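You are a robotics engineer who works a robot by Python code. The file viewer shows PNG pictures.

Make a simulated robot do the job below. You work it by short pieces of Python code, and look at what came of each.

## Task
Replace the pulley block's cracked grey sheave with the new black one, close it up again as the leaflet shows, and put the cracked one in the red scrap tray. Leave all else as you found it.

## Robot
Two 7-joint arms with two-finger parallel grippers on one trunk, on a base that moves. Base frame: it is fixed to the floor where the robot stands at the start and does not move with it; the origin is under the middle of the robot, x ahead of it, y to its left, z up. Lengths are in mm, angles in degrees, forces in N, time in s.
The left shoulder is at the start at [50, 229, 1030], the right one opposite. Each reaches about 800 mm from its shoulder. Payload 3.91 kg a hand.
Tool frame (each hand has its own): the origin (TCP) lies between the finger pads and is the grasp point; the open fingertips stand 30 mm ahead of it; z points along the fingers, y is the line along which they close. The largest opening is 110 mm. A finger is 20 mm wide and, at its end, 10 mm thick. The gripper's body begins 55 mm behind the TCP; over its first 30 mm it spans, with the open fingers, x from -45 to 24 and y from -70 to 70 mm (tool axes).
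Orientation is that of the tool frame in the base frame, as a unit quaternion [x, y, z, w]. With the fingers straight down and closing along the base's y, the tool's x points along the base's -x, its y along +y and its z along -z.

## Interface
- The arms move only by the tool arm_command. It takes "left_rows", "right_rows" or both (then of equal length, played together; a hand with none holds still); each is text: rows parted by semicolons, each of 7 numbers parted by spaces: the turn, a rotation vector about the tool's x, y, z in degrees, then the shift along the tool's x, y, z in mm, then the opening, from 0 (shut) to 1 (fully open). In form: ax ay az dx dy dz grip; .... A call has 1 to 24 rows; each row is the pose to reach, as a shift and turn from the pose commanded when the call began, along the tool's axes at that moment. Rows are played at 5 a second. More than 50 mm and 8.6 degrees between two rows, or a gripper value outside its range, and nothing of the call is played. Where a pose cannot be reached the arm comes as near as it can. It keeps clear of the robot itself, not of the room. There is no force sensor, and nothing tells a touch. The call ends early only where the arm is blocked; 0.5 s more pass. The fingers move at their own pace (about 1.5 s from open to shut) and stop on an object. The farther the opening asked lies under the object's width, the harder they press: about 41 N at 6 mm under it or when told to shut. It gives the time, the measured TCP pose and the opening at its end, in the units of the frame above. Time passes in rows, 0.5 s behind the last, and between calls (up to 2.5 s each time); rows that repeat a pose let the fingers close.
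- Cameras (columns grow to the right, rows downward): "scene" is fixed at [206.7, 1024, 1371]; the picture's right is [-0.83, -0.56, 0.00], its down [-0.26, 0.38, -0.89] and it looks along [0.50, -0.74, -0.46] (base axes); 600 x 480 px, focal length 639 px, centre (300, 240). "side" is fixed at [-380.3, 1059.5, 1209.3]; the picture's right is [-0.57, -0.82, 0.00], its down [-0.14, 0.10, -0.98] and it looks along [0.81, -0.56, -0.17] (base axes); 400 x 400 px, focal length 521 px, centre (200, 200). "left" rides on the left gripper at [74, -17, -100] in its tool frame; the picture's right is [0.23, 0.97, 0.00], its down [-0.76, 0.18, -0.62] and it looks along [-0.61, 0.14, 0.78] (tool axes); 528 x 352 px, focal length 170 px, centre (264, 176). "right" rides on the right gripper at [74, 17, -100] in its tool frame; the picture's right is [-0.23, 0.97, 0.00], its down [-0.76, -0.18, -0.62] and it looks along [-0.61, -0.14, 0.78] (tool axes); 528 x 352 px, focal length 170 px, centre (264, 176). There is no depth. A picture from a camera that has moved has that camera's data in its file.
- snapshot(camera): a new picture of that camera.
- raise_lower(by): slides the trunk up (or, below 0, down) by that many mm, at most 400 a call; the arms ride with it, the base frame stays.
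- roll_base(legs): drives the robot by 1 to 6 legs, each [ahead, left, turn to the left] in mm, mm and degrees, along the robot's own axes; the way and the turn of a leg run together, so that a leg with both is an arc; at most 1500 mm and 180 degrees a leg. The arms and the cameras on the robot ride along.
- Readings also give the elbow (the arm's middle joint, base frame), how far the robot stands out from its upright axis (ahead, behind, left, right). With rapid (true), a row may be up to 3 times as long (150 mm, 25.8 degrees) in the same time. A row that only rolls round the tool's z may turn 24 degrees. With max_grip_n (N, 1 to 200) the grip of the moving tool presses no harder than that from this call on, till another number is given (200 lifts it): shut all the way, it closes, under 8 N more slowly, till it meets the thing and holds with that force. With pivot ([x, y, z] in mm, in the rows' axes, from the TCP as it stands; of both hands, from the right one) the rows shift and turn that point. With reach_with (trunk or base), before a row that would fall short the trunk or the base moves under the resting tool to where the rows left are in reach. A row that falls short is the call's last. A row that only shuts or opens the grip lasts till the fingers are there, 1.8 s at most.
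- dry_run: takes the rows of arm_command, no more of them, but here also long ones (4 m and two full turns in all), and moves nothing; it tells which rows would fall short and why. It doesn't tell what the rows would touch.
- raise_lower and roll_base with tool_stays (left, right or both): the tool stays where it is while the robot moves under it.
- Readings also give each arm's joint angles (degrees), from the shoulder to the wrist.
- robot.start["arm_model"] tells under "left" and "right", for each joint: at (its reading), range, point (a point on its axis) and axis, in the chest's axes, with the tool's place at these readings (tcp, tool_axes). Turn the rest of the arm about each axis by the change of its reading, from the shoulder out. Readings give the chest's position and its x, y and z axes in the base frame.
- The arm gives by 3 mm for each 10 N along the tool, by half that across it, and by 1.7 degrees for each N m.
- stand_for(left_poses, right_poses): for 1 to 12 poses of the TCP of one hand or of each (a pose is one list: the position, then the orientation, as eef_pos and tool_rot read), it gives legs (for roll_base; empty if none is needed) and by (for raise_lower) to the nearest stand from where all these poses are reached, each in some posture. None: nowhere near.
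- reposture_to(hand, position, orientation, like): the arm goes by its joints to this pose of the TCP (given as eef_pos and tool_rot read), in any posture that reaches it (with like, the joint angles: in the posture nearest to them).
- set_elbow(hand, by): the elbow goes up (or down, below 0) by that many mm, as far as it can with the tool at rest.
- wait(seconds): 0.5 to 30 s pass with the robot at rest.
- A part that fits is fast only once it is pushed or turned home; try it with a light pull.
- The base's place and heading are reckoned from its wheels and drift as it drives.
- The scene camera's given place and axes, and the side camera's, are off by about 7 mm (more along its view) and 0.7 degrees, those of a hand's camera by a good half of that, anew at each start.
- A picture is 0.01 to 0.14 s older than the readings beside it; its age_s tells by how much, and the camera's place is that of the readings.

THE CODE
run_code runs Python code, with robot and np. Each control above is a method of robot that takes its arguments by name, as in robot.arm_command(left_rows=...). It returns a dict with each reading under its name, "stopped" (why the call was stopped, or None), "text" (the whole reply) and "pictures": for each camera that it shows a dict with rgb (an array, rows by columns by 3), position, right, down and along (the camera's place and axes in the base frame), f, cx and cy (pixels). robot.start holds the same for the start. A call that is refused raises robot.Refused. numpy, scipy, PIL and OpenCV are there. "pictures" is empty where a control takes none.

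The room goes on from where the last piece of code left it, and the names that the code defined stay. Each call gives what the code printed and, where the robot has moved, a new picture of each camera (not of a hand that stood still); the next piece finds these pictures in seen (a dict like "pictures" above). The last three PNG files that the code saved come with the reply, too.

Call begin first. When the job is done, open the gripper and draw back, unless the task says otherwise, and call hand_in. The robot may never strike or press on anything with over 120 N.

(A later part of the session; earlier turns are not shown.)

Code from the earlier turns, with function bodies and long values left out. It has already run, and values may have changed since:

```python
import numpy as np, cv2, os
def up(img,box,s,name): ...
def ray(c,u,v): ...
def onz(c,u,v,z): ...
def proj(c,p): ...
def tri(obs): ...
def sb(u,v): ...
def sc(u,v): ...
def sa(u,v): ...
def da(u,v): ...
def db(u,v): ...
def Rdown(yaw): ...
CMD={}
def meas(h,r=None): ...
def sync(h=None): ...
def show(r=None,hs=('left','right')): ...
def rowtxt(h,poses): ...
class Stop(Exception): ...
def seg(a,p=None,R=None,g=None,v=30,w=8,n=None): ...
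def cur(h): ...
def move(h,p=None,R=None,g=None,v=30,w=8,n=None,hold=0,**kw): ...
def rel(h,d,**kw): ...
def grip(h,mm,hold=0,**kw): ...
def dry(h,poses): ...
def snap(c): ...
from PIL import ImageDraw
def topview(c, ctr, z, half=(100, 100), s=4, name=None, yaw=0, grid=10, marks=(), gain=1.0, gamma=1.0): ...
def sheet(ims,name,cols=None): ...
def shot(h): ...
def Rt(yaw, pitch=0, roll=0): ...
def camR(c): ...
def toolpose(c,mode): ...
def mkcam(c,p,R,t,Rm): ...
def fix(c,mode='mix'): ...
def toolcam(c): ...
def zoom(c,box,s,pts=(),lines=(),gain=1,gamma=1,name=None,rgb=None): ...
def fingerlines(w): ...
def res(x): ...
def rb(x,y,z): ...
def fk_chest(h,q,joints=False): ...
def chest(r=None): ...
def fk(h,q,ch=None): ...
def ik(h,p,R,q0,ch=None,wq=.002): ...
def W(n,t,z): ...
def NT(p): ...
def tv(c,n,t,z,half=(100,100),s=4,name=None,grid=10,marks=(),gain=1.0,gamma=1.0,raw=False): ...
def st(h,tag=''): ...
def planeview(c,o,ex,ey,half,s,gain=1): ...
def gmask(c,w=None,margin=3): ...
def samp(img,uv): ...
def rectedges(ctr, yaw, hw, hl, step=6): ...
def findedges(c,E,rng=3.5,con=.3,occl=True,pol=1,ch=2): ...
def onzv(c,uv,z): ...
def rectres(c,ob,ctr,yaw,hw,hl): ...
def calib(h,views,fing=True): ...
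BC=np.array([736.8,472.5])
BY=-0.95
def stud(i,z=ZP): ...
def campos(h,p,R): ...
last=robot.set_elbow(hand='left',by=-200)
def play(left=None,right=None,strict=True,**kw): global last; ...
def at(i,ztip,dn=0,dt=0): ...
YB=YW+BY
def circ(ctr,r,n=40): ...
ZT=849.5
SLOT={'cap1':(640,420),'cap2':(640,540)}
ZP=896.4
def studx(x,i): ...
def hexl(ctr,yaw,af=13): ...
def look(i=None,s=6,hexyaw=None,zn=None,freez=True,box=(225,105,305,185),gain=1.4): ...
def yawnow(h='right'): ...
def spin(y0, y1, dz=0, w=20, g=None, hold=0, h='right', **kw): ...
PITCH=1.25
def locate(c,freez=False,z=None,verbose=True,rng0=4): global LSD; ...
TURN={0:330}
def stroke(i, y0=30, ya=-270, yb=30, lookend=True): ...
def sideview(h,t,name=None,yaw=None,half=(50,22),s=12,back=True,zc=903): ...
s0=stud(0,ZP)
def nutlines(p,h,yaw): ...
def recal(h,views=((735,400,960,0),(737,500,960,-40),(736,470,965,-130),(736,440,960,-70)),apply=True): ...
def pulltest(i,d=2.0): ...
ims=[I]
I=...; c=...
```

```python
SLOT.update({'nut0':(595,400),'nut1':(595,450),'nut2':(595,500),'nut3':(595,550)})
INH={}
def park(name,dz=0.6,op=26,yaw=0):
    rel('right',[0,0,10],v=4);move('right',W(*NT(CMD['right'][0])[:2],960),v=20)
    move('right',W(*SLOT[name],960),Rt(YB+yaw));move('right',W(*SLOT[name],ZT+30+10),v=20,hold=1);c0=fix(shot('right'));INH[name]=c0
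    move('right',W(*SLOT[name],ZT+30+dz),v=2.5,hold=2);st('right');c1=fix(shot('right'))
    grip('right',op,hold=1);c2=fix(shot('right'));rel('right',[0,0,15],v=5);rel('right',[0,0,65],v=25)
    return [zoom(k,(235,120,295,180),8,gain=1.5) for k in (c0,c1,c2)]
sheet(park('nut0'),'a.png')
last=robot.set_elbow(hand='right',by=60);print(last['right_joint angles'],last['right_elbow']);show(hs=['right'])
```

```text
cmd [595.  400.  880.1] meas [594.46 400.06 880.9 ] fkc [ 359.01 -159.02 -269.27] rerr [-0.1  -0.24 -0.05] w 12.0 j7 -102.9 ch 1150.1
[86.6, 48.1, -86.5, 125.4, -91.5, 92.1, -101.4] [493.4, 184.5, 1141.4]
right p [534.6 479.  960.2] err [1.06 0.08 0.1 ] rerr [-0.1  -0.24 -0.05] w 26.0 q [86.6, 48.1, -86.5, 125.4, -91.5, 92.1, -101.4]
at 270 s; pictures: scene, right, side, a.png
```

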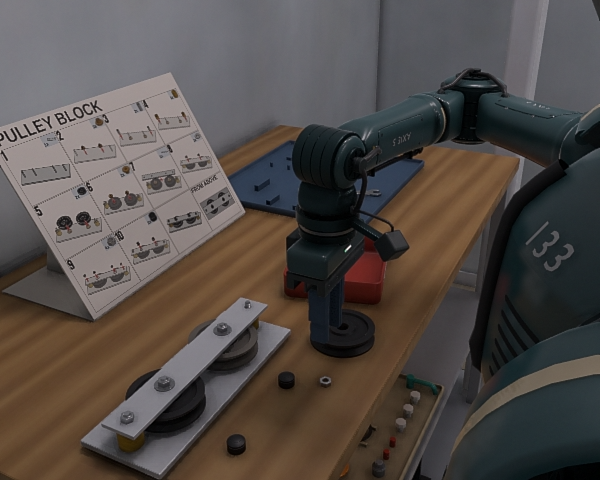

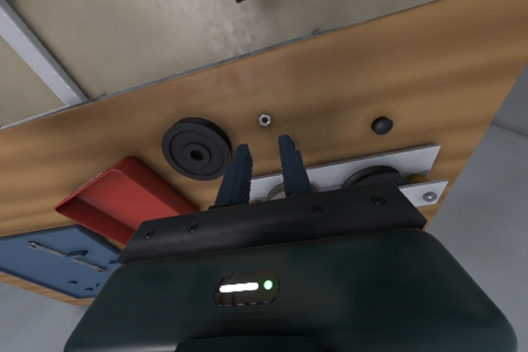

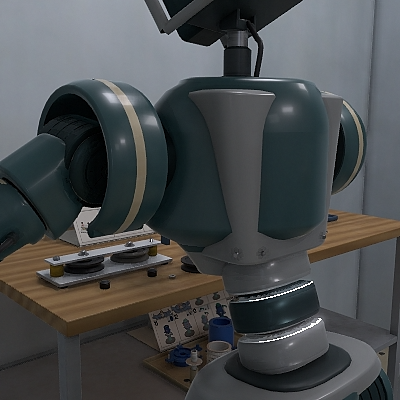

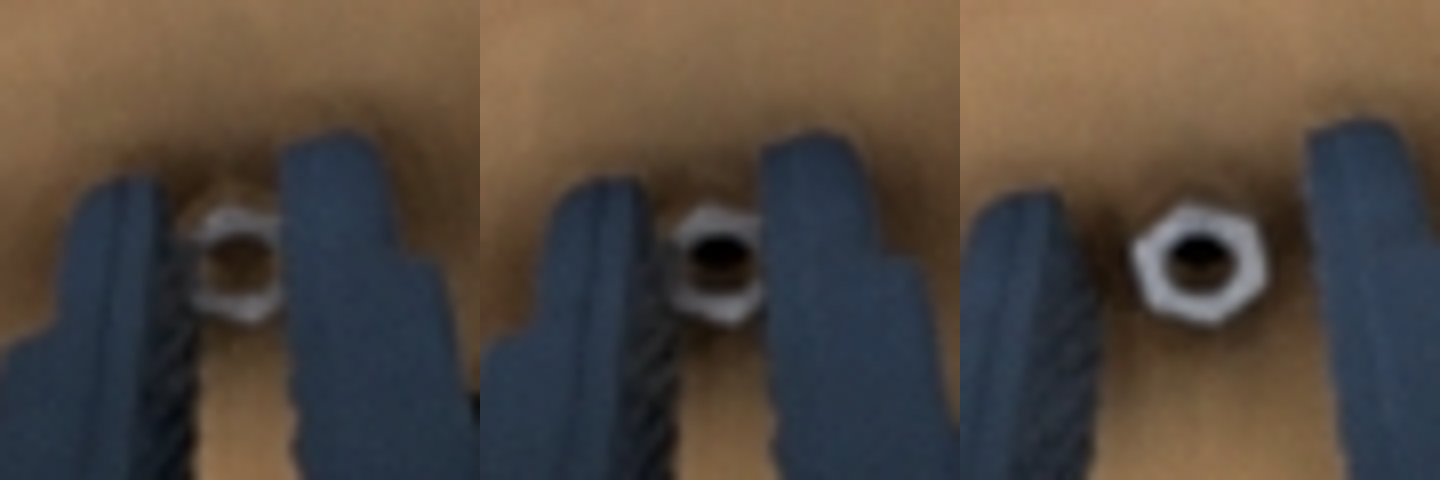

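```python
ZN={0:0,1:2,2:2,3:0}
def unscrew(i,first=True):
    ims=[]
    if first:
        move('right',at(i,935),Rt(YB),g=24/110);move('right',at(i,ZP+ZN[i]+1.5),v=8,hold=2);c,x0,I=look(i);ims.append(I)
        spin(0,-240,w=23.5,hold=2);c,x1,I=look(i);ims.append(I)
        p=(studx(x0,i)+studx(x1,i))/2;print('aim',p-stud(i,ZP))
        move('right',W(p[0],p[1],p[2]+30+ZN[i]+1.0),hold=1)
        TURN[i]=0;grip('right',0,hold=2);print('w',last['right_grip_width'])
        spin(-240,-230,10/360*PITCH,w=3,hold=2);c,x,I=look(i);ims.append(I)
        if abs(x[3]-BY)>2 or last['right_grip_width']>12.8: print('CHECK');return ims,False
        spin(-230,30,260/360*PITCH,w=18,hold=1);TURN[i]=270;grip('right',24,hold=1);look(i)
    for k in range(8):
        stroke(i)
        if TURN[i]>1400:
            held,I=pulltest(i)
            if not held: ims.append(I);return ims,True
        grip('right',24,hold=1);c,x,I=look(i)
        if TURN[i]>1100: ims.append(I)
        if TURN[i]>2300: break
    return ims,False
ims,ok=unscrew(1);print(ok);sheet(ims,'a.png',3)
```

```text
plate [0.24 0.32 0.16 0.07] stud-cmd (n,t) [0.32 0.32] tip over plate 3.34 w 24.0 j7 -121.9 rerr [-0.1  -0.24 -0.17]
  plate [-0.37  0.37 -0.37 -0.06] stud-cmd (n,t) [-0.43  0.37] tip over plate 3.87 w 24.0 j7 117.5 rerr [ 0.15  0.05 -0.39]
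aim [-0.05  0.34 -0.1 ]
w 12.1
  plate [-0.22  0.47 -0.71 -0.07] stud-cmd (n,t) [-0.23  0.13] tip over plate 3.64 w 12.1 j7 107.7 rerr [-0.04 -0.11 -0.38]
  plate [ 0.    0.64 -0.21  0.12] stud-cmd (n,t) [0.19 0.3 ] tip over plate 4.04 w 24.0 j7 -152.1 rerr [ 0.07  0.14 -0.11]
turn 570 w 11.8 11.8 z 4.875626695325764
  plate [-0.38  0.49 -0.33  0.15] stud-cmd (n,t) [-0.17  0.14] tip over plate 5.20 w 23.9 j7 -152.1 rerr [ 0.11  0.04 -0.33]
turn 870 w 12.2 12.2 z 5.917293361992392
  plate [-0.5   0.35  0.36  0.15] stud-cmd (n,t) [-0.29  0.01] tip over plate 5.56 w 24.1 j7 -152.2 rerr [-0.15  0.07 -0.07]
turn 1170 w 12.3 12.3 z 6.958960028659021
  plate [-0.89 -0.09  0.47 -0.  ] stud-cmd (n,t) [-0.84 -0.43] tip over plate 6.49 w 24.0 j7 -152.6 rerr [-0.11 -0.04  0.04]
turn 1470 w 12.1 12.1 z 8.00062669532565
  plate [-1.19  0.12  0.    0.55] stud-cmd (n,t) [-0.56 -0.23] tip over plate 8.00 w 12.1 j7 -152.4 rerr [0.   0.   0.04]
  plate [-0.71  0.13  2.02  0.09] stud-cmd (n,t) [-0.56 -0.22] tip over plate 7.98 w 12.1 j7 -152.2 rerr [ 0.07  0.15 -0.22]
PULL: plate dz 2.02 -> held
  plate [-0.82  0.07 -0.06  0.09] stud-cmd (n,t) [-0.67 -0.27] tip over plate 8.06 w 24.1 j7 -152.3 rerr [ 0.07  0.15 -0.22]
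turn 1770 w 11.5 11.5 z 9.042293361992279
  plate [-0.85  0.38  0.38  0.85] stud-cmd (n,t) [0.09 0.03] tip over plate 8.66 w 11.5 j7 -152.4 rerr [ 0.22  0.07 -0.22]
  plate [-0.11  0.47  2.42  0.04] stud-cmd (n,t) [-0.01  0.13] tip over plate 8.62 w 11.5 j7 -152.3 rerr [ 0.04  0.25 -0.22]
PULL: plate dz 2.05 -> held
  plate [-0.57 -0.15 -0.07  0.11] stud-cmd (n,t) [-0.4 -0.5] tip over plate 9.11 w 24.0 j7 -152.2 rerr [-0.11 -0.04 -0.11]
turn 2070 w 11.7 11.7 z 10.083960028658908
  plate [-0.9   0.56  0.82  0.42] stud-cmd (n,t) [-0.4   0.21] tip over plate 9.27 w 11.7 j7 -152.4 rerr [-0.11 -0.04 -0.07]
  plate [-0.25  0.49  0.71 -0.04] stud-cmd (n,t) [-0.24  0.15] tip over plate 11.38 w 11.7 j7 -152.1 rerr [-0.11 -0.04 -0.22]
PULL: plate dz -0.11 -> FREE
True
at 338 s; pictures: scene, right, side, a.png
```

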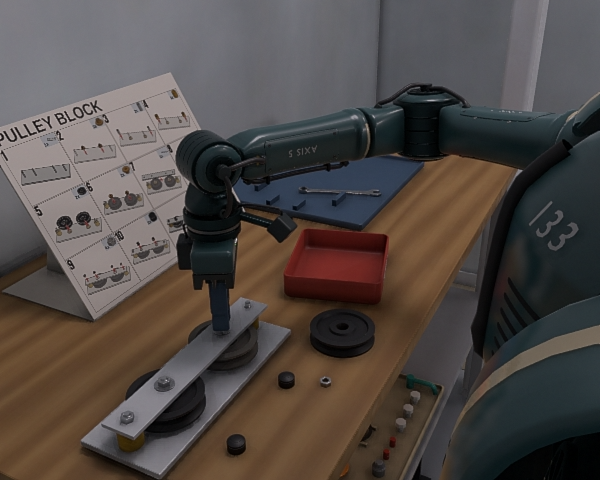

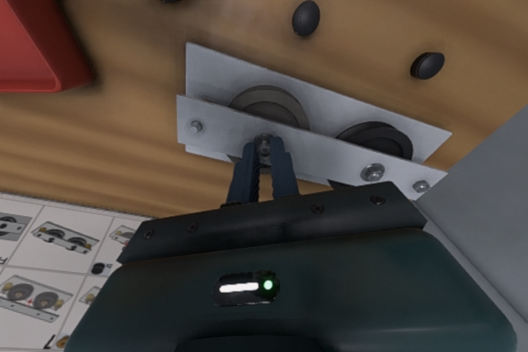

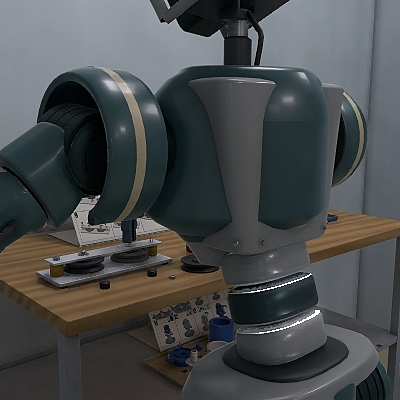

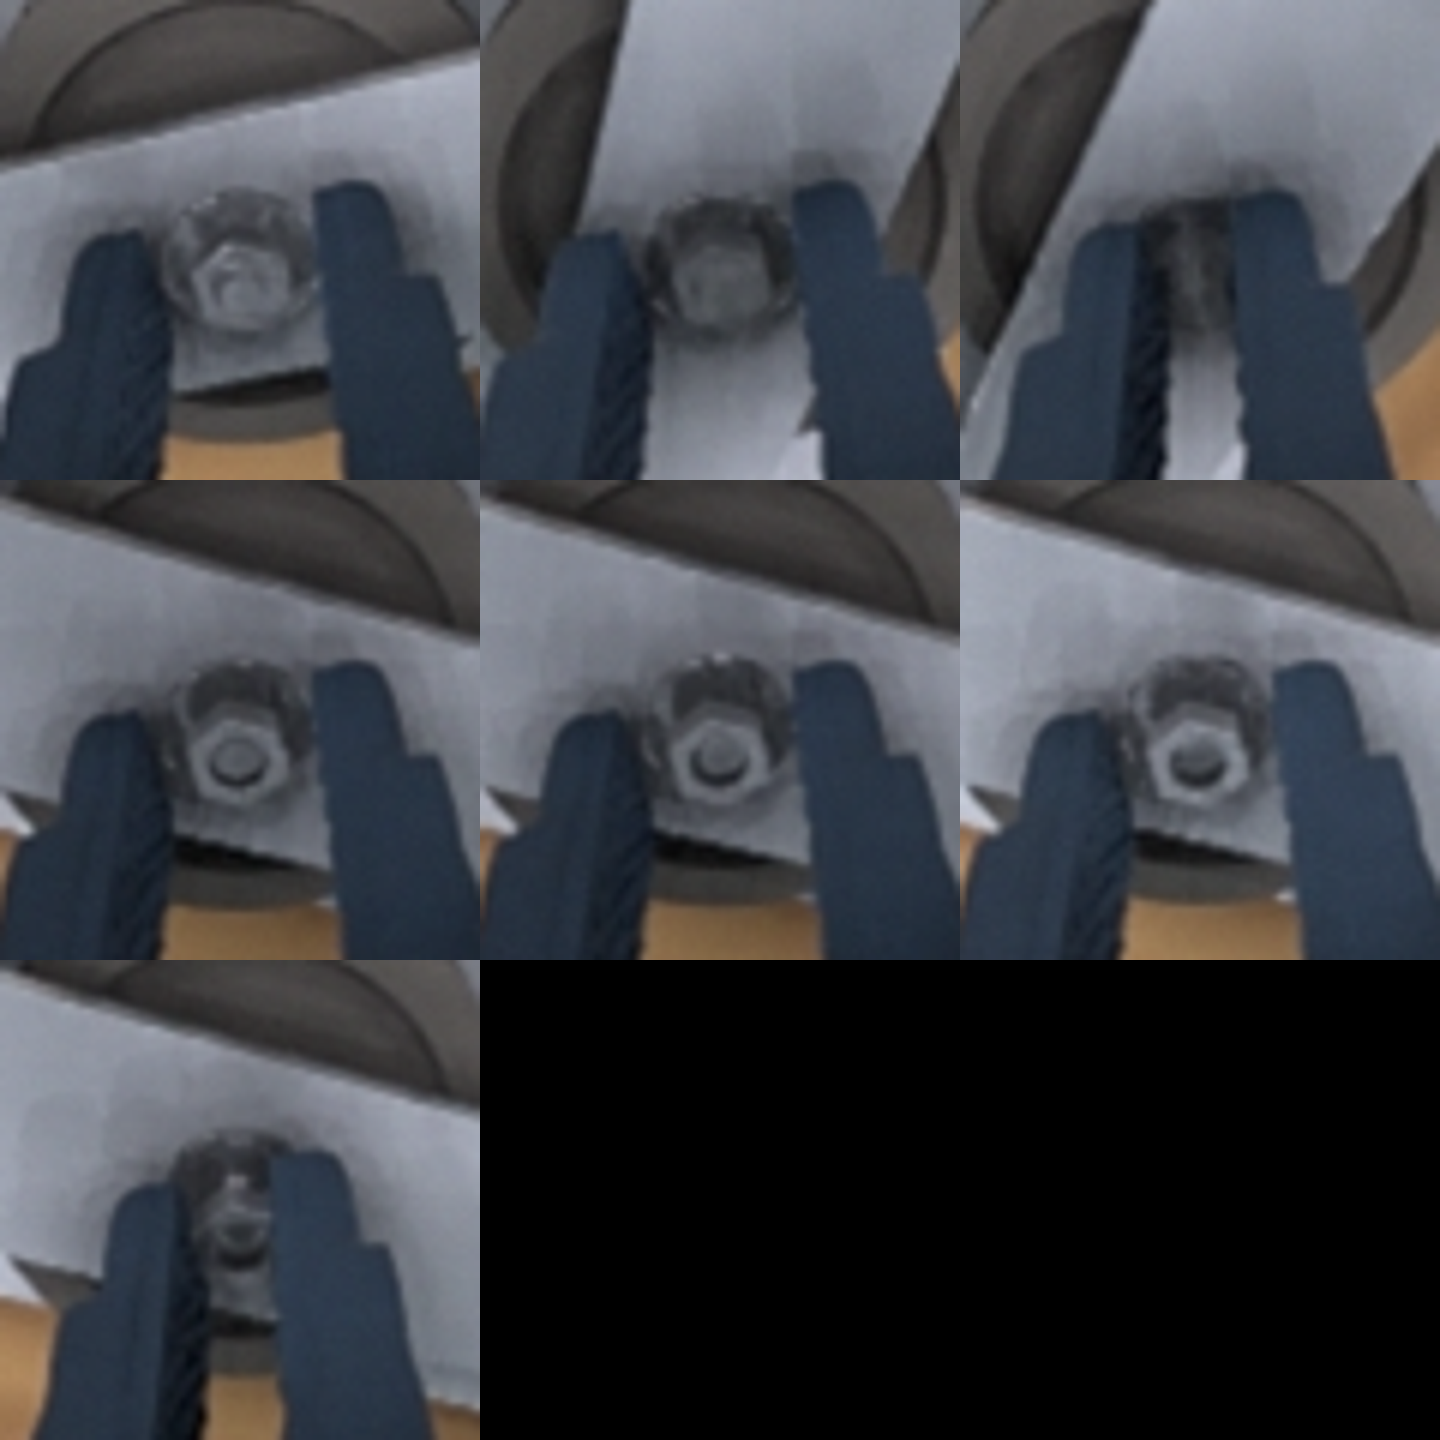

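```python
sheet(park('nut1'),'a.png');print(last['chest position'],last['right_joint angles'])
def resetposture():
    global last
    dz=1135-last['chest position'][2]
    if abs(dz)>8:
        last=robot.raise_lower(by=float(dz),tool_stays='both');print(last['stopped'],last['chest position'])
    dz=1175-last['right_elbow'][2]
    if abs(dz)>25: last=robot.set_elbow(hand='right',by=float(dz))
    show()
resetposture()
def recal(h,views=((735,420,960,0),(737,520,960,0),(737,500,960,-40),(736,470,965,-130)),apply=True):
    ds=[]
    for n,t,z,yw in views:
        yw=yw if h=='right' else -yw
        move(h,W(n,t,z),Rt(YB+yw),hold=2);x=locate(fix(shot(h)),True);ds.append(x-np.r_[BC,ZP,BY])
    d=np.mean(ds,0);print('mean',d)
    if apply: CMD[h]=(CMD[h][0]-W(*d[:3]),CMD[h][1])
    return d
recal('right')
```

```text
cmd [595.  450.  880.1] meas [595.54 450.1  878.9 ] fkc [ 359.48 -108.21 -281.76] rerr [-0.01  0.11 -0.05] w 11.7 j7 -96.7 ch 1161.1
[155.2, 582.9, 1161.1] [82.0, 37.9, -83.9, 121.9, -94.8, 94.3, -95.2]
None [156.7, 584.2, 1138.4]
left p [608.7 975.9 951.1] err [-1.1  0.1  1.3] rerr [ 0.01 -0.1  -0.  ] w 109.9 q [11.6, 58.3, -15.7, 124.7, -156.4, 58.5, -135.4]
right p [526.  528.4 959.7] err [-0.58 -0.03 -0.4 ] rerr [ 0.01 -0.11 -0.05] w 26.2 q [96.7, 37.9, -94.4, 121.9, -85.6, 87.1, -95.0]
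plate d(n,t,z,yaw) [-0.37  1.    0.43  0.03] sd [0.05 0.05 0.06 0.03] 49 90
plate d(n,t,z,yaw) [-0.35  1.02  0.86 -0.01] sd [0.05 0.06 0.06 0.03] 45 93
plate d(n,t,z,yaw) [ 0.57  0.68  1.29 -0.  ] sd [0.05 0.07 0.09 0.03] 22 75
plate d(n,t,z,yaw) [0.09 0.96 1.37 0.01] sd [0.06 0.07 0.08 0.04] 25 71
mean [-0.02  0.92  0.99  0.01]
at 356 s; pictures: scene, right, side, a.png
```

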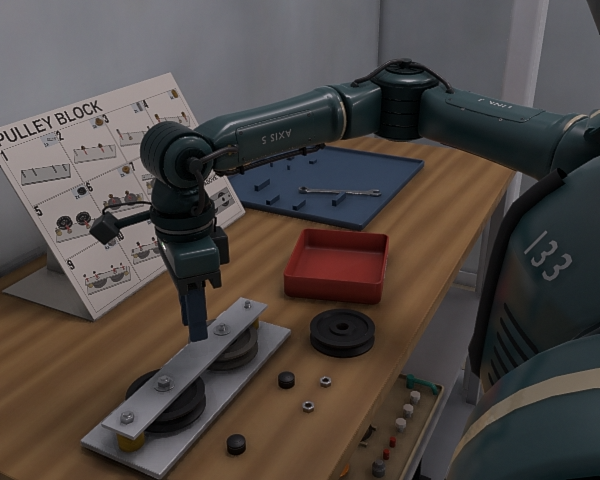

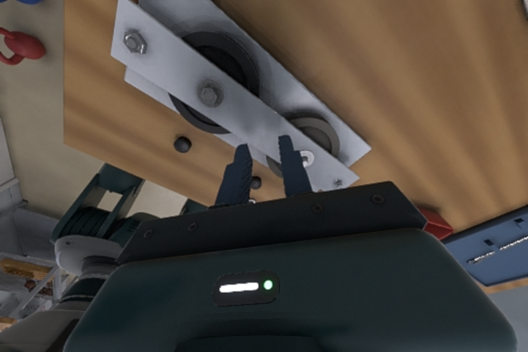

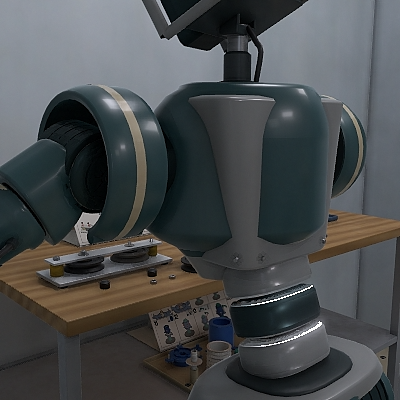

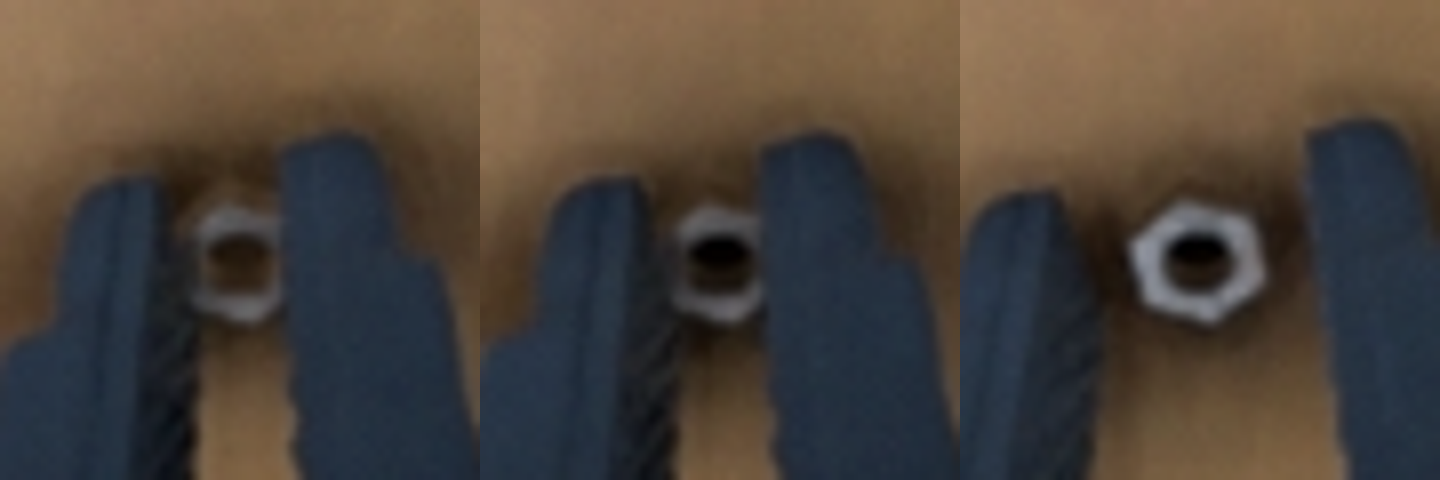

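```python
def unscrew(i,first=True):
    ims=[]
    if first:
        move('right',at(i,935),Rt(YB),g=24/110);move('right',at(i,ZP+ZN[i]+1.5),v=8,hold=2);c,x0,I=look(i);ims.append(I)
        spin(0,-120,w=23.5,hold=2);c,x1,I=look(i)
        p=(studx(x0,i)+studx(x1,i))/2;print('aim',p-stud(i,ZP))
        move('right',W(p[0],p[1],p[2]+30+ZN[i]+1.0),hold=1)
        TURN[i]=0;grip('right',0,hold=2);print('w',last['right_grip_width'])
        spin(-120,-110,10/360*PITCH,w=3,hold=2);c,x,I=look(i);ims.append(I)
        if abs(x[3]-BY)>2 or last['right_grip_width']>12.8: print('CHECK');return ims,False
        spin(-110,30,140/360*PITCH,w=18,hold=1);TURN[i]=150;grip('right',24,hold=1);look(i)
    for k in range(8):
        stroke(i)
        if TURN[i]>1600:
            held,I=pulltest(i)
            if not held: ims.append(I);return ims,True
        grip('right',24,hold=1);c,x,I=look(i)
        if TURN[i]>1600: ims.append(I)
        if TURN[i]>2200: break
    return ims,False
ims,ok=unscrew(2);print(ok);sheet(ims,'a.png',4)
if ok: sheet(park('nut2'),'b.png');print(last['chest position'],last['right_joint angles'])
```

```text
plate [ 0.   -0.16  0.53  0.08] stud-cmd (n,t) [-0.09 -0.16] tip over plate 2.97 w 23.7 j7 -114.1 rerr [-0.11 -0.12 -0.05]
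  plate [-0.48 -0.1   0.36  0.  ] stud-cmd (n,t) [-0.48 -0.1 ] tip over plate 3.14 w 23.7 j7 5.9 rerr [-0.1  -0.06 -0.31]
aim [-0.28 -0.13  0.45]
w 11.9
  plate [-0.33  0.02  0.04 -0.01] stud-cmd (n,t) [-0.04  0.15] tip over plate 3.45 w 12.0 j7 -4.0 rerr [ 0.    0.   -0.29]
  plate [-0.57 -0.28  0.2   0.05] stud-cmd (n,t) [-0.34 -0.15] tip over plate 3.77 w 24.1 j7 -144.1 rerr [-0.11 -0.04 -0.22]
turn 450 w 11.7 11.7 z 5.010995902958712
  plate [-0.34  0.    0.05  0.05] stud-cmd (n,t) [-0.12  0.13] tip over plate 4.97 w 24.2 j7 -144.1 rerr [ 0.22  0.07 -0.22]
turn 750 w 12.1 12.1 z 6.05266256962534
  plate [-0.47 -0.36  0.37  0.09] stud-cmd (n,t) [-0.28 -0.22] tip over plate 5.69 w 24.2 j7 -144.2 rerr [-0.04  0.11 -0.07]
turn 1050 w 12.1 12.1 z 7.094329236291969
  plate [-0.42 -0.44  0.51  0.09] stud-cmd (n,t) [-0.23 -0.3 ] tip over plate 6.59 w 24.1 j7 -143.8 rerr [-0.07 -0.15 -0.33]
turn 1350 w 11.8 11.8 z 8.135995902958598
  plate [-0.28 -0.2   0.18 -0.  ] stud-cmd (n,t) [ 0.   -0.07] tip over plate 7.96 w 24.0 j7 -144.1 rerr [-0.04  0.11 -0.07]
turn 1650 w 12.2 12.2 z 9.177662569625227
  plate [ 0.29 -0.17  0.18  0.52] stud-cmd (n,t) [ 0.03 -0.04] tip over plate 9.00 w 12.2 j7 -144.0 rerr [-0.04 -0.25  0.04]
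  plate [-0.11 -0.28  2.21  0.06] stud-cmd (n,t) [ 0.11 -0.15] tip over plate 8.96 w 12.2 j7 -143.8 rerr [-0.11 -0.04 -0.22]
PULL: plate dz 2.04 -> held
  plate [-0.21 -0.33  0.15  0.06] stud-cmd (n,t) [ 0.01 -0.2 ] tip over plate 9.03 w 24.1 j7 -143.9 rerr [-0.07 -0.15 -0.22]
turn 1950 w 12.1 12.1 z 10.219329236291856
  plate [ 0.59 -0.55  0.7   0.7 ] stud-cmd (n,t) [ 0.14 -0.41] tip over plate 9.52 w 12.1 j7 -143.8 rerr [-0.07 -0.15 -0.22]
  plate [-0.08 -0.46  0.62  0.11] stud-cmd (n,t) [ 0.09 -0.32] tip over plate 11.59 w 12.1 j7 -143.6 rerr [-0.04 -0.25 -0.33]
PULL: plate dz -0.08 -> FREE
True
 cmd [595.  500.  880.1] meas [594.39 500.14 880.4 ] fkc [ 359.79  -58.07 -268.73] rerr [-0.09 -0.35 -0.05] w 12.1 j7 -89.5 ch 1148.5
[156.0, 583.4, 1148.5] [92.9, 27.8, -92.9, 116.9, -88.7, 87.6, -89.6]
at 433 s; pictures: scene, right, side, a.png, b.png
```

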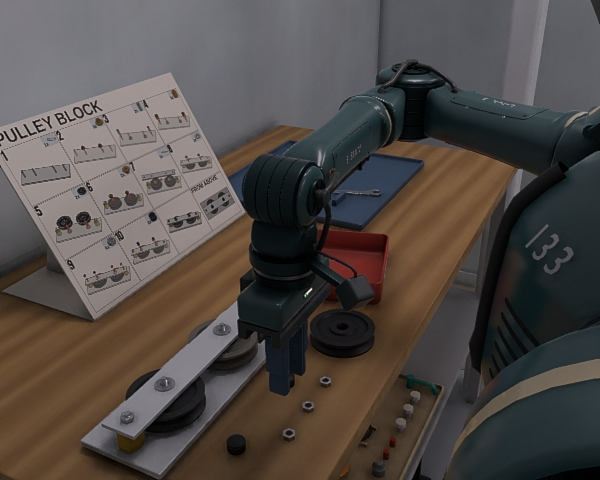

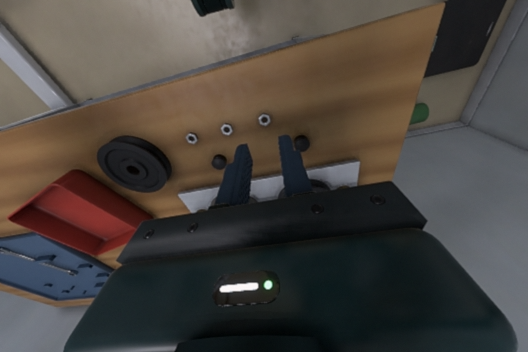

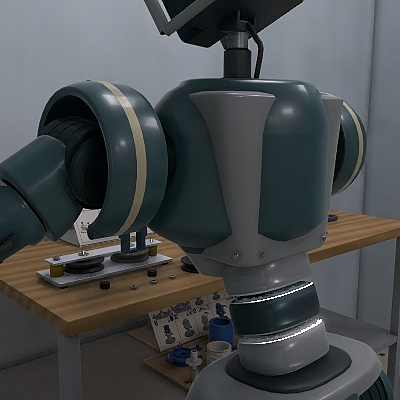

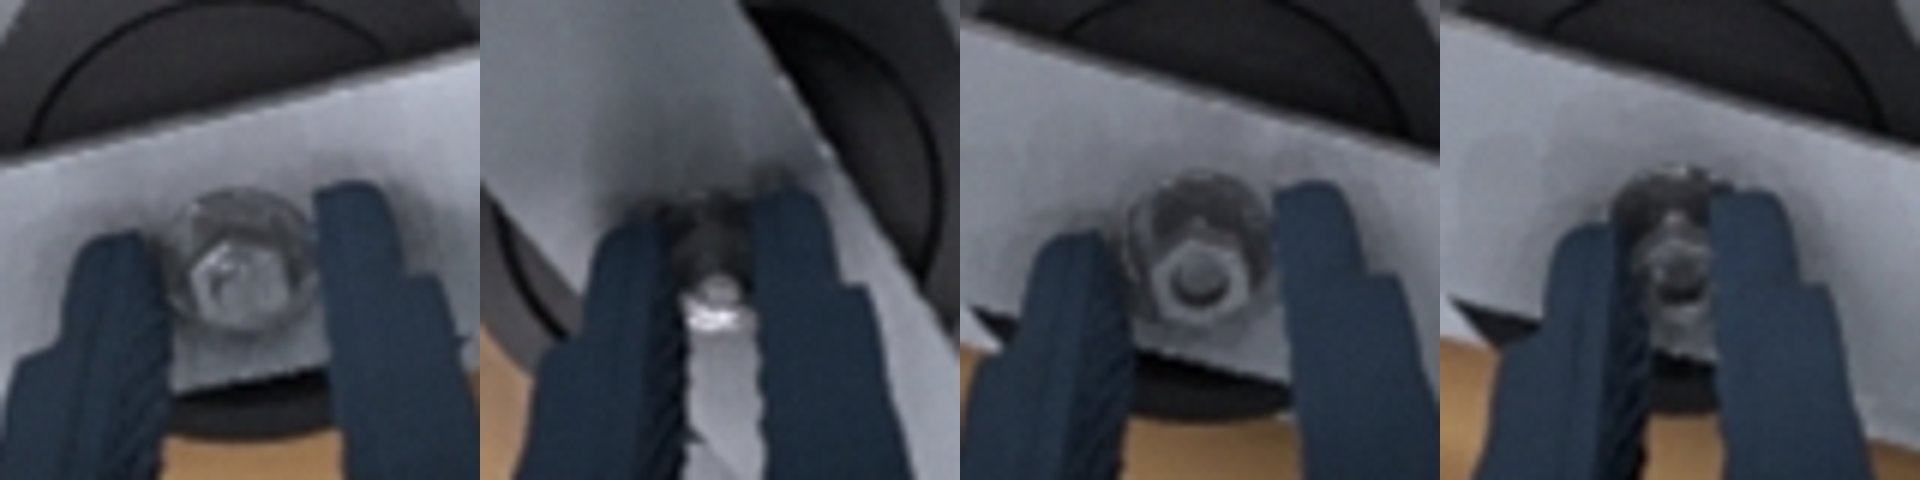

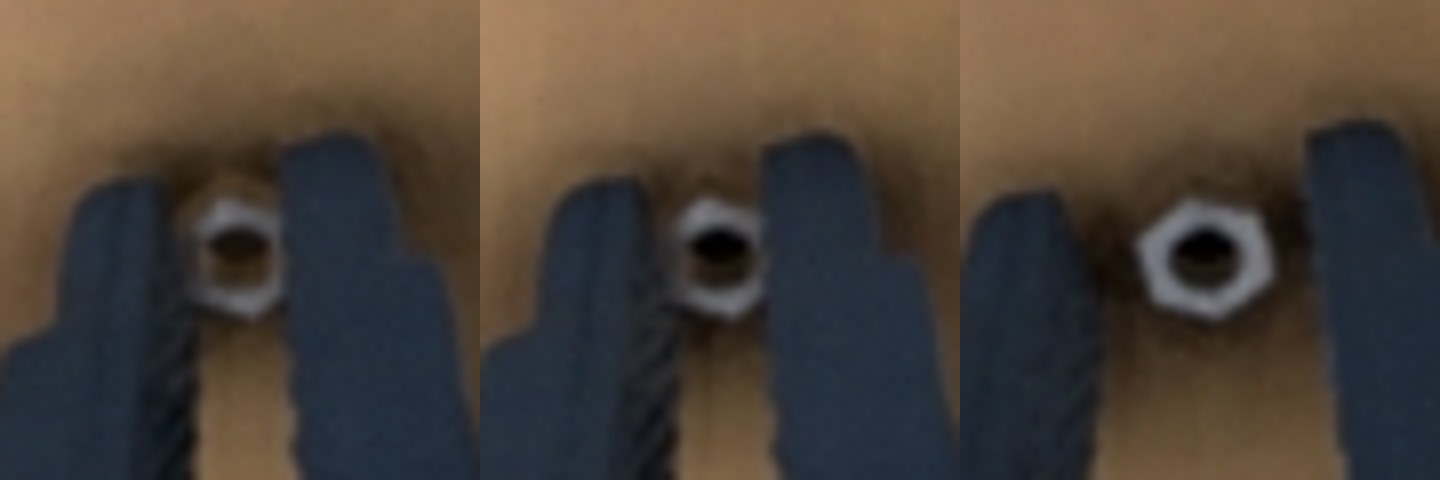

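```python
ims,ok=unscrew(3);print(ok);sheet(ims,'a.png',4)
if ok: sheet(park('nut3'),'b.png');print(last['chest position'],last['right_joint angles'])
```

```text
plate [-0.32 -0.34  0.38  0.1 ] stud-cmd (n,t) [-0.54 -0.34] tip over plate 1.12 w 23.9 j7 -113.1 rerr [ 0.02 -0.34 -0.05]
  plate [-0.77  1.04 -0.46 -0.14] stud-cmd (n,t) [-0.47  1.03] tip over plate 1.96 w 24.0 j7 7.0 rerr [ 0.03  0.16 -0.31]
aim [-0.51  0.35 -0.04]
w 11.9
  plate [-0.5   1.44 -0.9   0.09] stud-cmd (n,t) [-0.18  1.1 ] tip over plate 1.89 w 11.8 j7 -3.0 rerr [ 0.07 -0.09 -0.37]
  plate [-0.39 -0.21  0.69 -0.14] stud-cmd (n,t) [ 0.4  -0.56] tip over plate 0.79 w 23.6 j7 -143.0 rerr [ 0.11  0.04 -0.11]
turn 450 w 12.3 12.3 z 2.5190784522186505
  plate [-0.61 -0.98  0.78 -0.07] stud-cmd (n,t) [ 0.05 -1.33] tip over plate 1.74 w 24.0 j7 -143.0 rerr [-0.18 -0.18 -0.22]
turn 750 w 11.9 11.9 z 3.5607451188852792
  plate [-0.01 -0.66  0.67 -0.15] stud-cmd (n,t) [ 0.82 -1.01] tip over plate 2.89 w 23.9 j7 -143.0 rerr [-0.11 -0.04  0.04]
turn 1050 w 11.9 11.9 z 4.602411785551908
  plate [-0.91 -1.57  0.61 -0.14] stud-cmd (n,t) [-0.11 -1.92] tip over plate 4.00 w 24.2 j7 -143.1 rerr [-0.14 -0.29  0.04]
turn 1350 w 12.0 12.0 z 5.644078452218537
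  plate [-0.57 -0.4   0.73 -0.04] stud-cmd (n,t) [ 0.02 -0.75] tip over plate 4.92 w 23.9 j7 -143.2 rerr [-0.11 -0.04 -0.07]
turn 1650 w 12.0 12.0 z 6.6857451188851655
  plate [ 0.68 -0.18  0.86  0.86] stud-cmd (n,t) [-0.65 -0.51] tip over plate 5.83 w 12.0 j7 -143.3 rerr [-0.07 -0.15  0.04]
  plate [-1.19 -0.06  2.62 -0.08] stud-cmd (n,t) [-0.51 -0.41] tip over plate 6.06 w 12.0 j7 -143.4 rerr [-0.22 -0.07  0.04]
PULL: plate dz 1.76 -> held
  plate [-1.23 -0.12  0.66 -0.09] stud-cmd (n,t) [-0.54 -0.47] tip over plate 6.02 w 24.0 j7 -143.3 rerr [-0.22 -0.07 -0.07]
turn 1950 w 12.2 12.2 z 7.727411785551794
  plate [ 0.05 -0.55  0.59  0.42] stud-cmd (n,t) [-0.35 -0.89] tip over plate 7.14 w 12.2 j7 -143.1 rerr [-0.14 -0.29 -0.07]
  plate [-0.9  -0.42  1.5  -0.05] stud-cmd (n,t) [-0.28 -0.77] tip over plate 8.23 w 12.2 j7 -142.8 rerr [-0.14 -0.29 -0.33]
PULL: plate dz 0.91 -> FREE
True
 cmd [595.  550.  880.1] meas [595.15 551.54 881.  ] fkc [ 359.91   -7.43 -272.96] rerr [-0.11 -0.12 -0.17] w 12.2 j7 -86.4 ch 1152.7
[155.1, 584.1, 1152.6] [92.3, 18.3, -92.9, 110.6, -88.8, 87.4, -86.3]
at 505 s; pictures: scene, right, side, a.png, b.png
```

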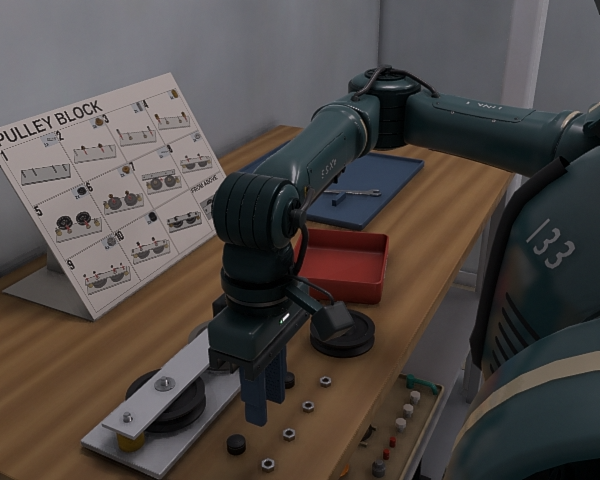

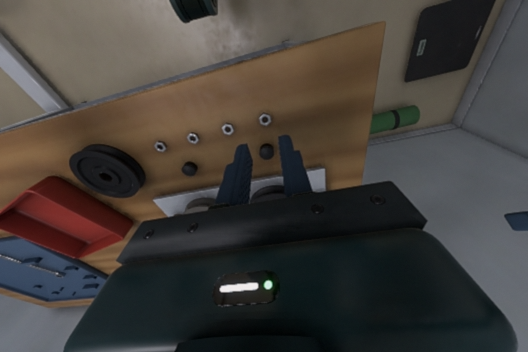

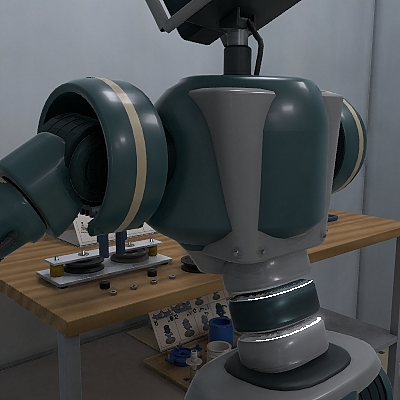

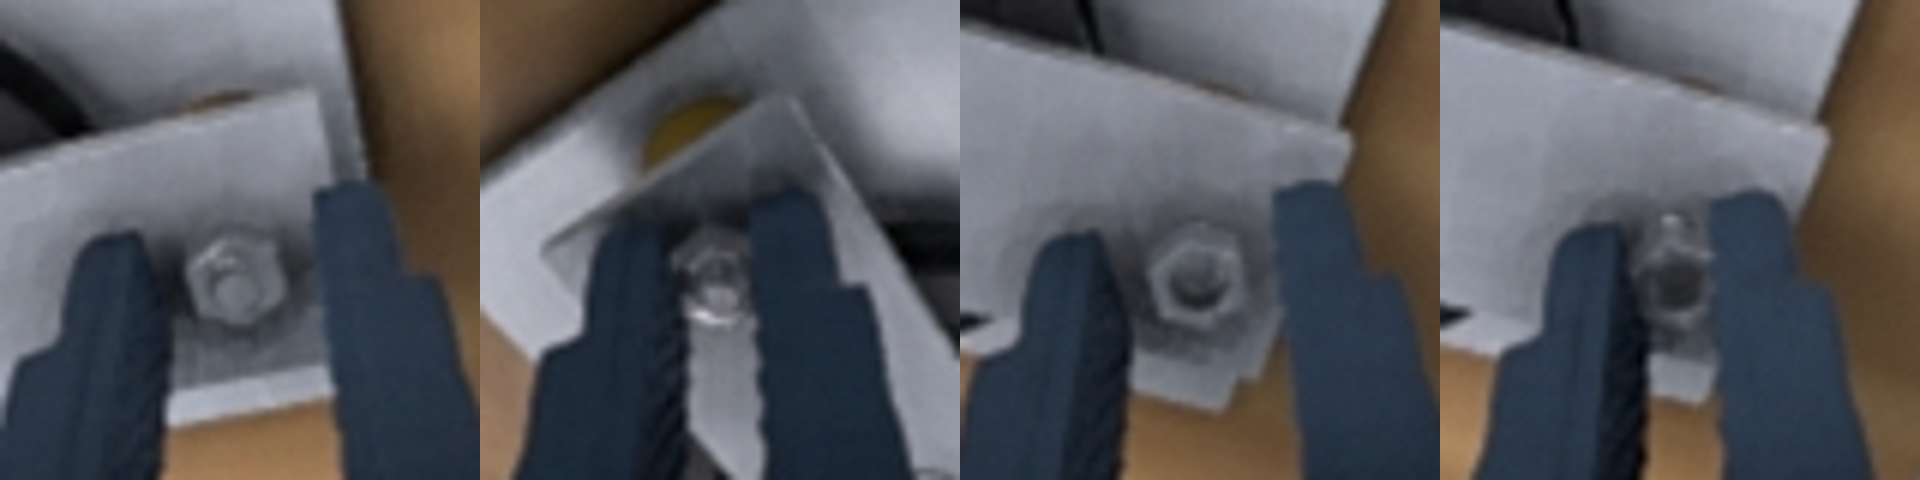

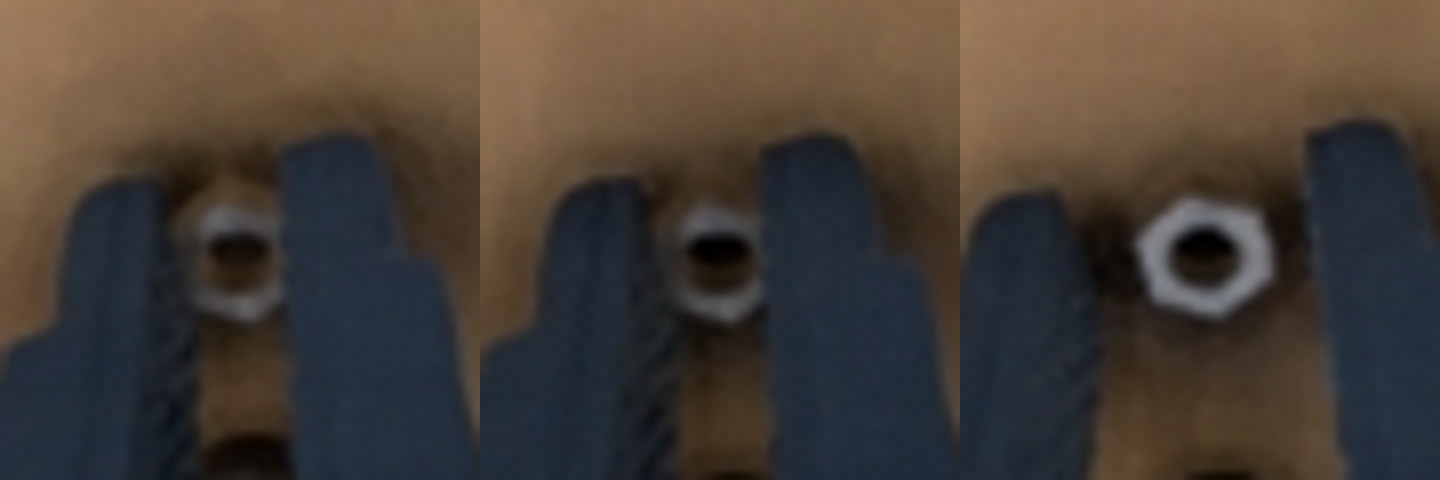

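```python
move('right',at(1,935),Rt(YB),g=34/110);move('right',at(1,ZP+4),v=8,hold=2);c,x,I0=look(1)
p=studx(x,1);move('right',W(p[0],p[1],p[2]+30-0.8),v=1.5,hold=2);c,x,I1=look(1);st('right')
grip('right',16,hold=3);c,x,I2=look(1)
rel('right',[0,0,4],v=1,hold=2);c,x,I3=look(1)
sheet([I0,I1,I2,I3],'a.png',2)
```

```text
plate [ 0.69 -0.7   0.17  0.08] stud-cmd (n,t) [ 0.78 -0.7 ] tip over plate 3.83 w 33.7 j7 -121.5 rerr [-0.33 -0.25 -0.17]
  plate [-0.   -0.67 -2.24  0.01] stud-cmd (n,t) [-0.77  0.03] tip over plate 1.61 w 33.7 j7 -121.9 rerr [-0.11 -0.01 -0.05]
 cmd [736.58 411.81 925.77] meas [736.79 412.57 928.3 ] fkc [ 500.16 -146.32 -228.26] rerr [-0.11 -0.01 -0.05] w 33.7 j7 -121.9 ch 1156.1
  plate [ 0.11 -0.73 -2.18  0.01] stud-cmd (n,t) [-0.66 -0.03] tip over plate 1.55 w 21.0 j7 -121.9 rerr [ 0.    0.   -0.05]
  plate [ 0.31 -0.81  0.84  0.01] stud-cmd (n,t) [-0.45 -0.11] tip over plate 2.53 w 21.0 j7 -121.8 rerr [ 0.    0.   -0.05]
at 513 s; pictures: scene, right, side, a.png
```

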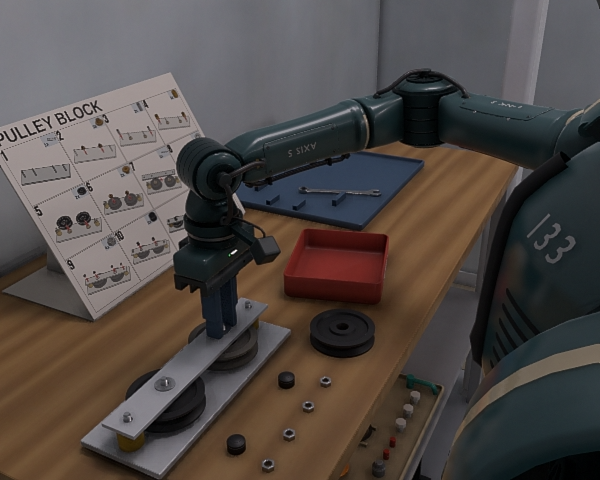

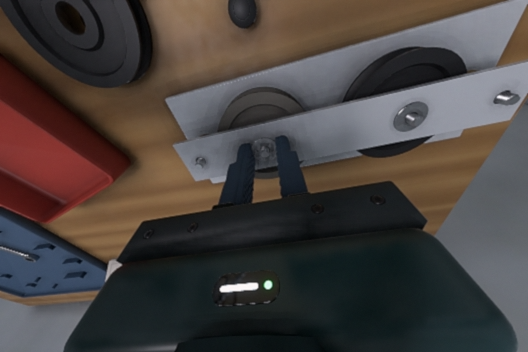

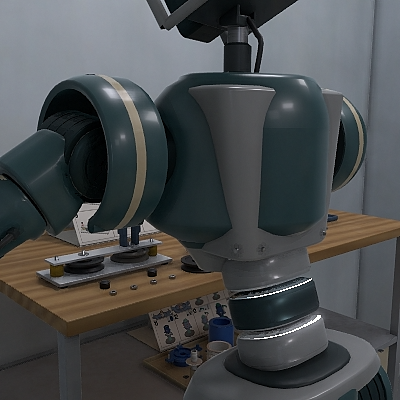

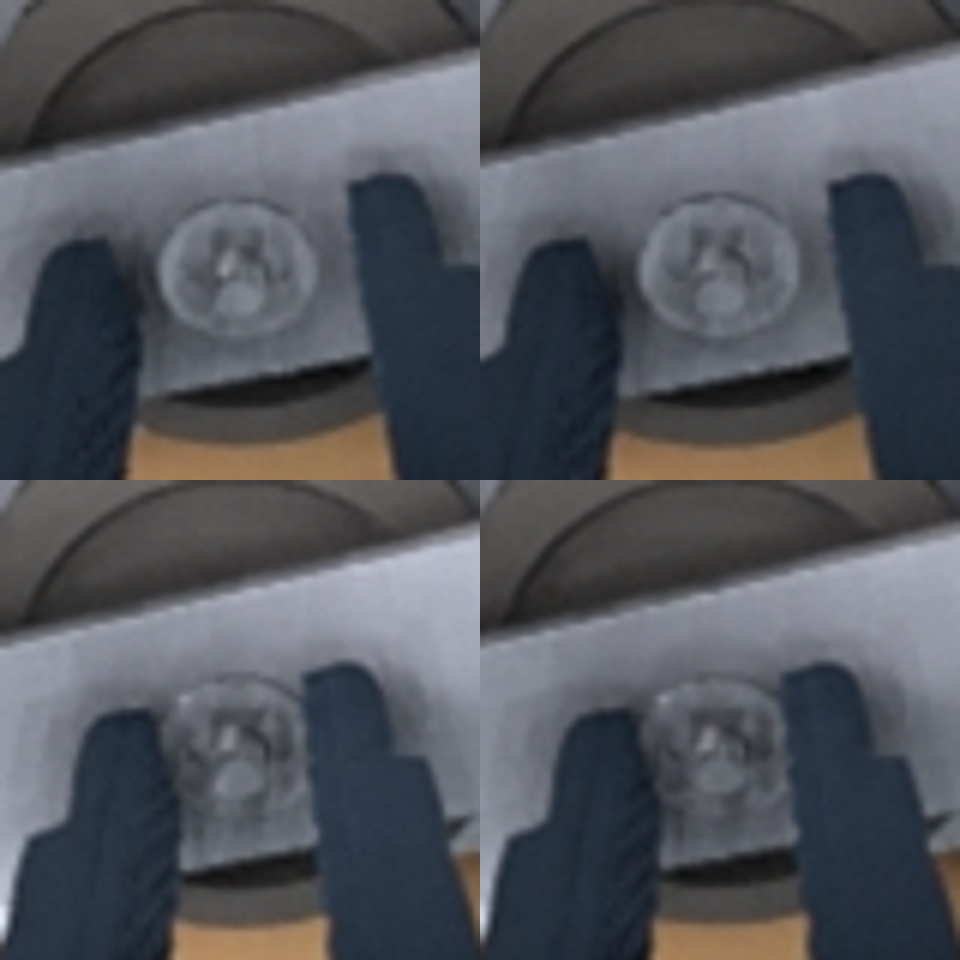

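```python
rel('right',[0,0,4],v=1,hold=2);c,x,I0=look(1)
rel('right',[0,0,8],v=1.5,hold=2);c,x,I1=look(1)
rel('right',[0,0,15],v=4,hold=2);c,x,I2=look(1)
sheet([I0,I1,I2],'a.png',3)
```

```text
plate [ 0.23 -0.92  0.39  0.07] stud-cmd (n,t) [-0.47 -0.22] tip over plate 6.98 w 21.0 j7 -121.8 rerr [ 0.    0.   -0.05]
  plate [ 0.2  -0.85  0.72  0.11] stud-cmd (n,t) [-0.47 -0.16] tip over plate 14.65 w 21.0 j7 -121.8 rerr [ 0.    0.   -0.05]
  plate [ 0.6  -0.59 -0.14  0.03] stud-cmd (n,t) [-0.15  0.1 ] tip over plate 30.51 w 21.0 j7 -121.8 rerr [ 0.    0.   -0.05]
at 517 s; pictures: scene, right, side, a.png
```

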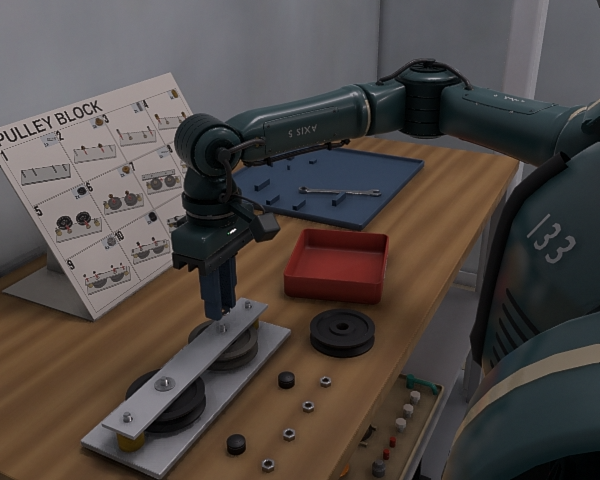

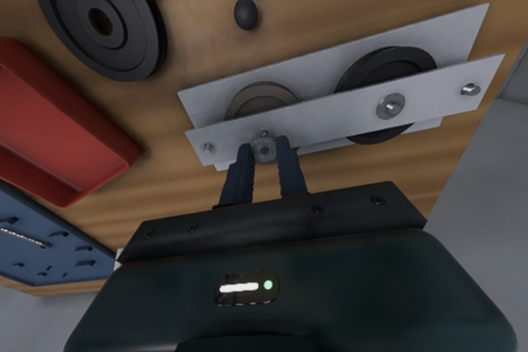

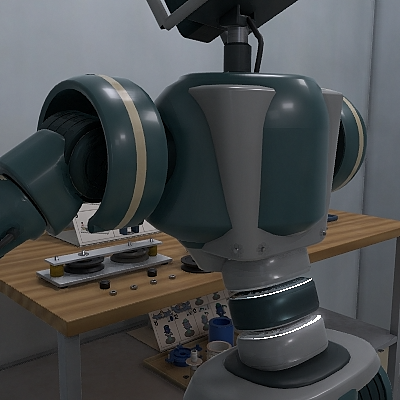

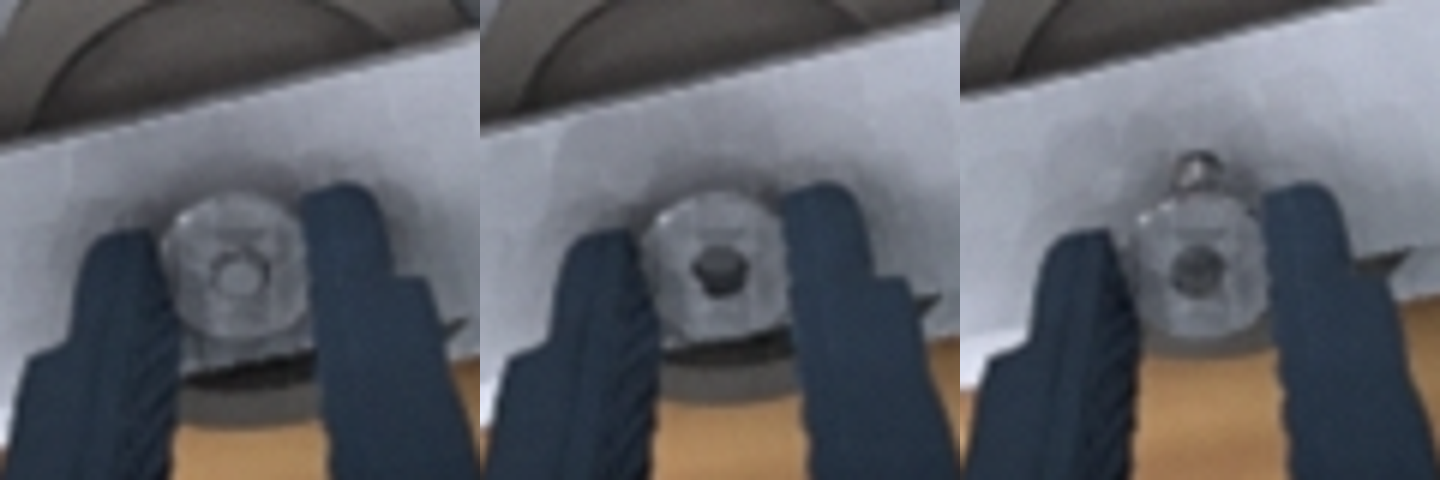

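```python
SLOT.update({'w1':(640,480),'w2':(640,600)})
ims=park('w1',dz=0.8,op=34)
move('right',at(2,935),Rt(YB));move('right',at(2,ZP+4),v=8,hold=2);c,x,I0=look(2)
p=studx(x,2);q=NT(CMD['right'][0]);move('right',W((p[0]+q[0])/2,(p[1]+q[1])/2,p[2]+30+0.2),v=1.5,hold=2);c,x,I1=look(2);st('right')
grip('right',16,hold=3);c,x,I2=look(2)
rel('right',[0,0,6],v=1,hold=2);c,x,I3=look(2)
rel('right',[0,0,8],v=1.5,hold=2);c,x,I4=look(2)
sheet(ims,'a.png');sheet([I0,I1,I2,I3,I4],'b.png',3)
```

```text
cmd [640.  480.  880.3] meas [640.69 481.82 880.7 ] fkc [ 404.05  -77.99 -278.71] rerr [ 0.    0.   -0.05] w 21.0 j7 -99.6 ch 1158.9
  plate [-0.13 -0.13  0.1  -0.05] stud-cmd (n,t) [-0.07 -0.13] tip over plate 3.90 w 34.2 j7 -114.0 rerr [ 0.    0.   -0.05]
  plate [-0.08 -0.03 -1.36  0.01] stud-cmd (n,t) [-0.06  0.04] tip over plate 1.66 w 34.2 j7 -114.0 rerr [ 0.01 -0.11 -0.05]
 cmd [737.76 532.42 926.7 ] meas [737.7  532.61 927.7 ] fkc [ 502.27  -27.25 -228.26] rerr [ 0.01 -0.11 -0.05] w 34.2 j7 -114.0 ch 1156.2
  plate [-0.01 -0.43 -1.37  0.  ] stud-cmd (n,t) [ 0.02 -0.36] tip over plate 1.66 w 21.1 j7 -114.0 rerr [ 0.01 -0.11 -0.05]
  plate [-0.07 -0.4   0.19 -0.13] stud-cmd (n,t) [ 0.1  -0.34] tip over plate 6.10 w 21.1 j7 -113.9 rerr [ 0.01 -0.11 -0.05]
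  plate [-0.28 -0.54  0.73  0.  ] stud-cmd (n,t) [-0.24 -0.47] tip over plate 13.57 w 21.1 j7 -113.9 rerr [ 0.    0.   -0.05]
at 534 s; pictures: scene, right, side, a.png, b.png
```

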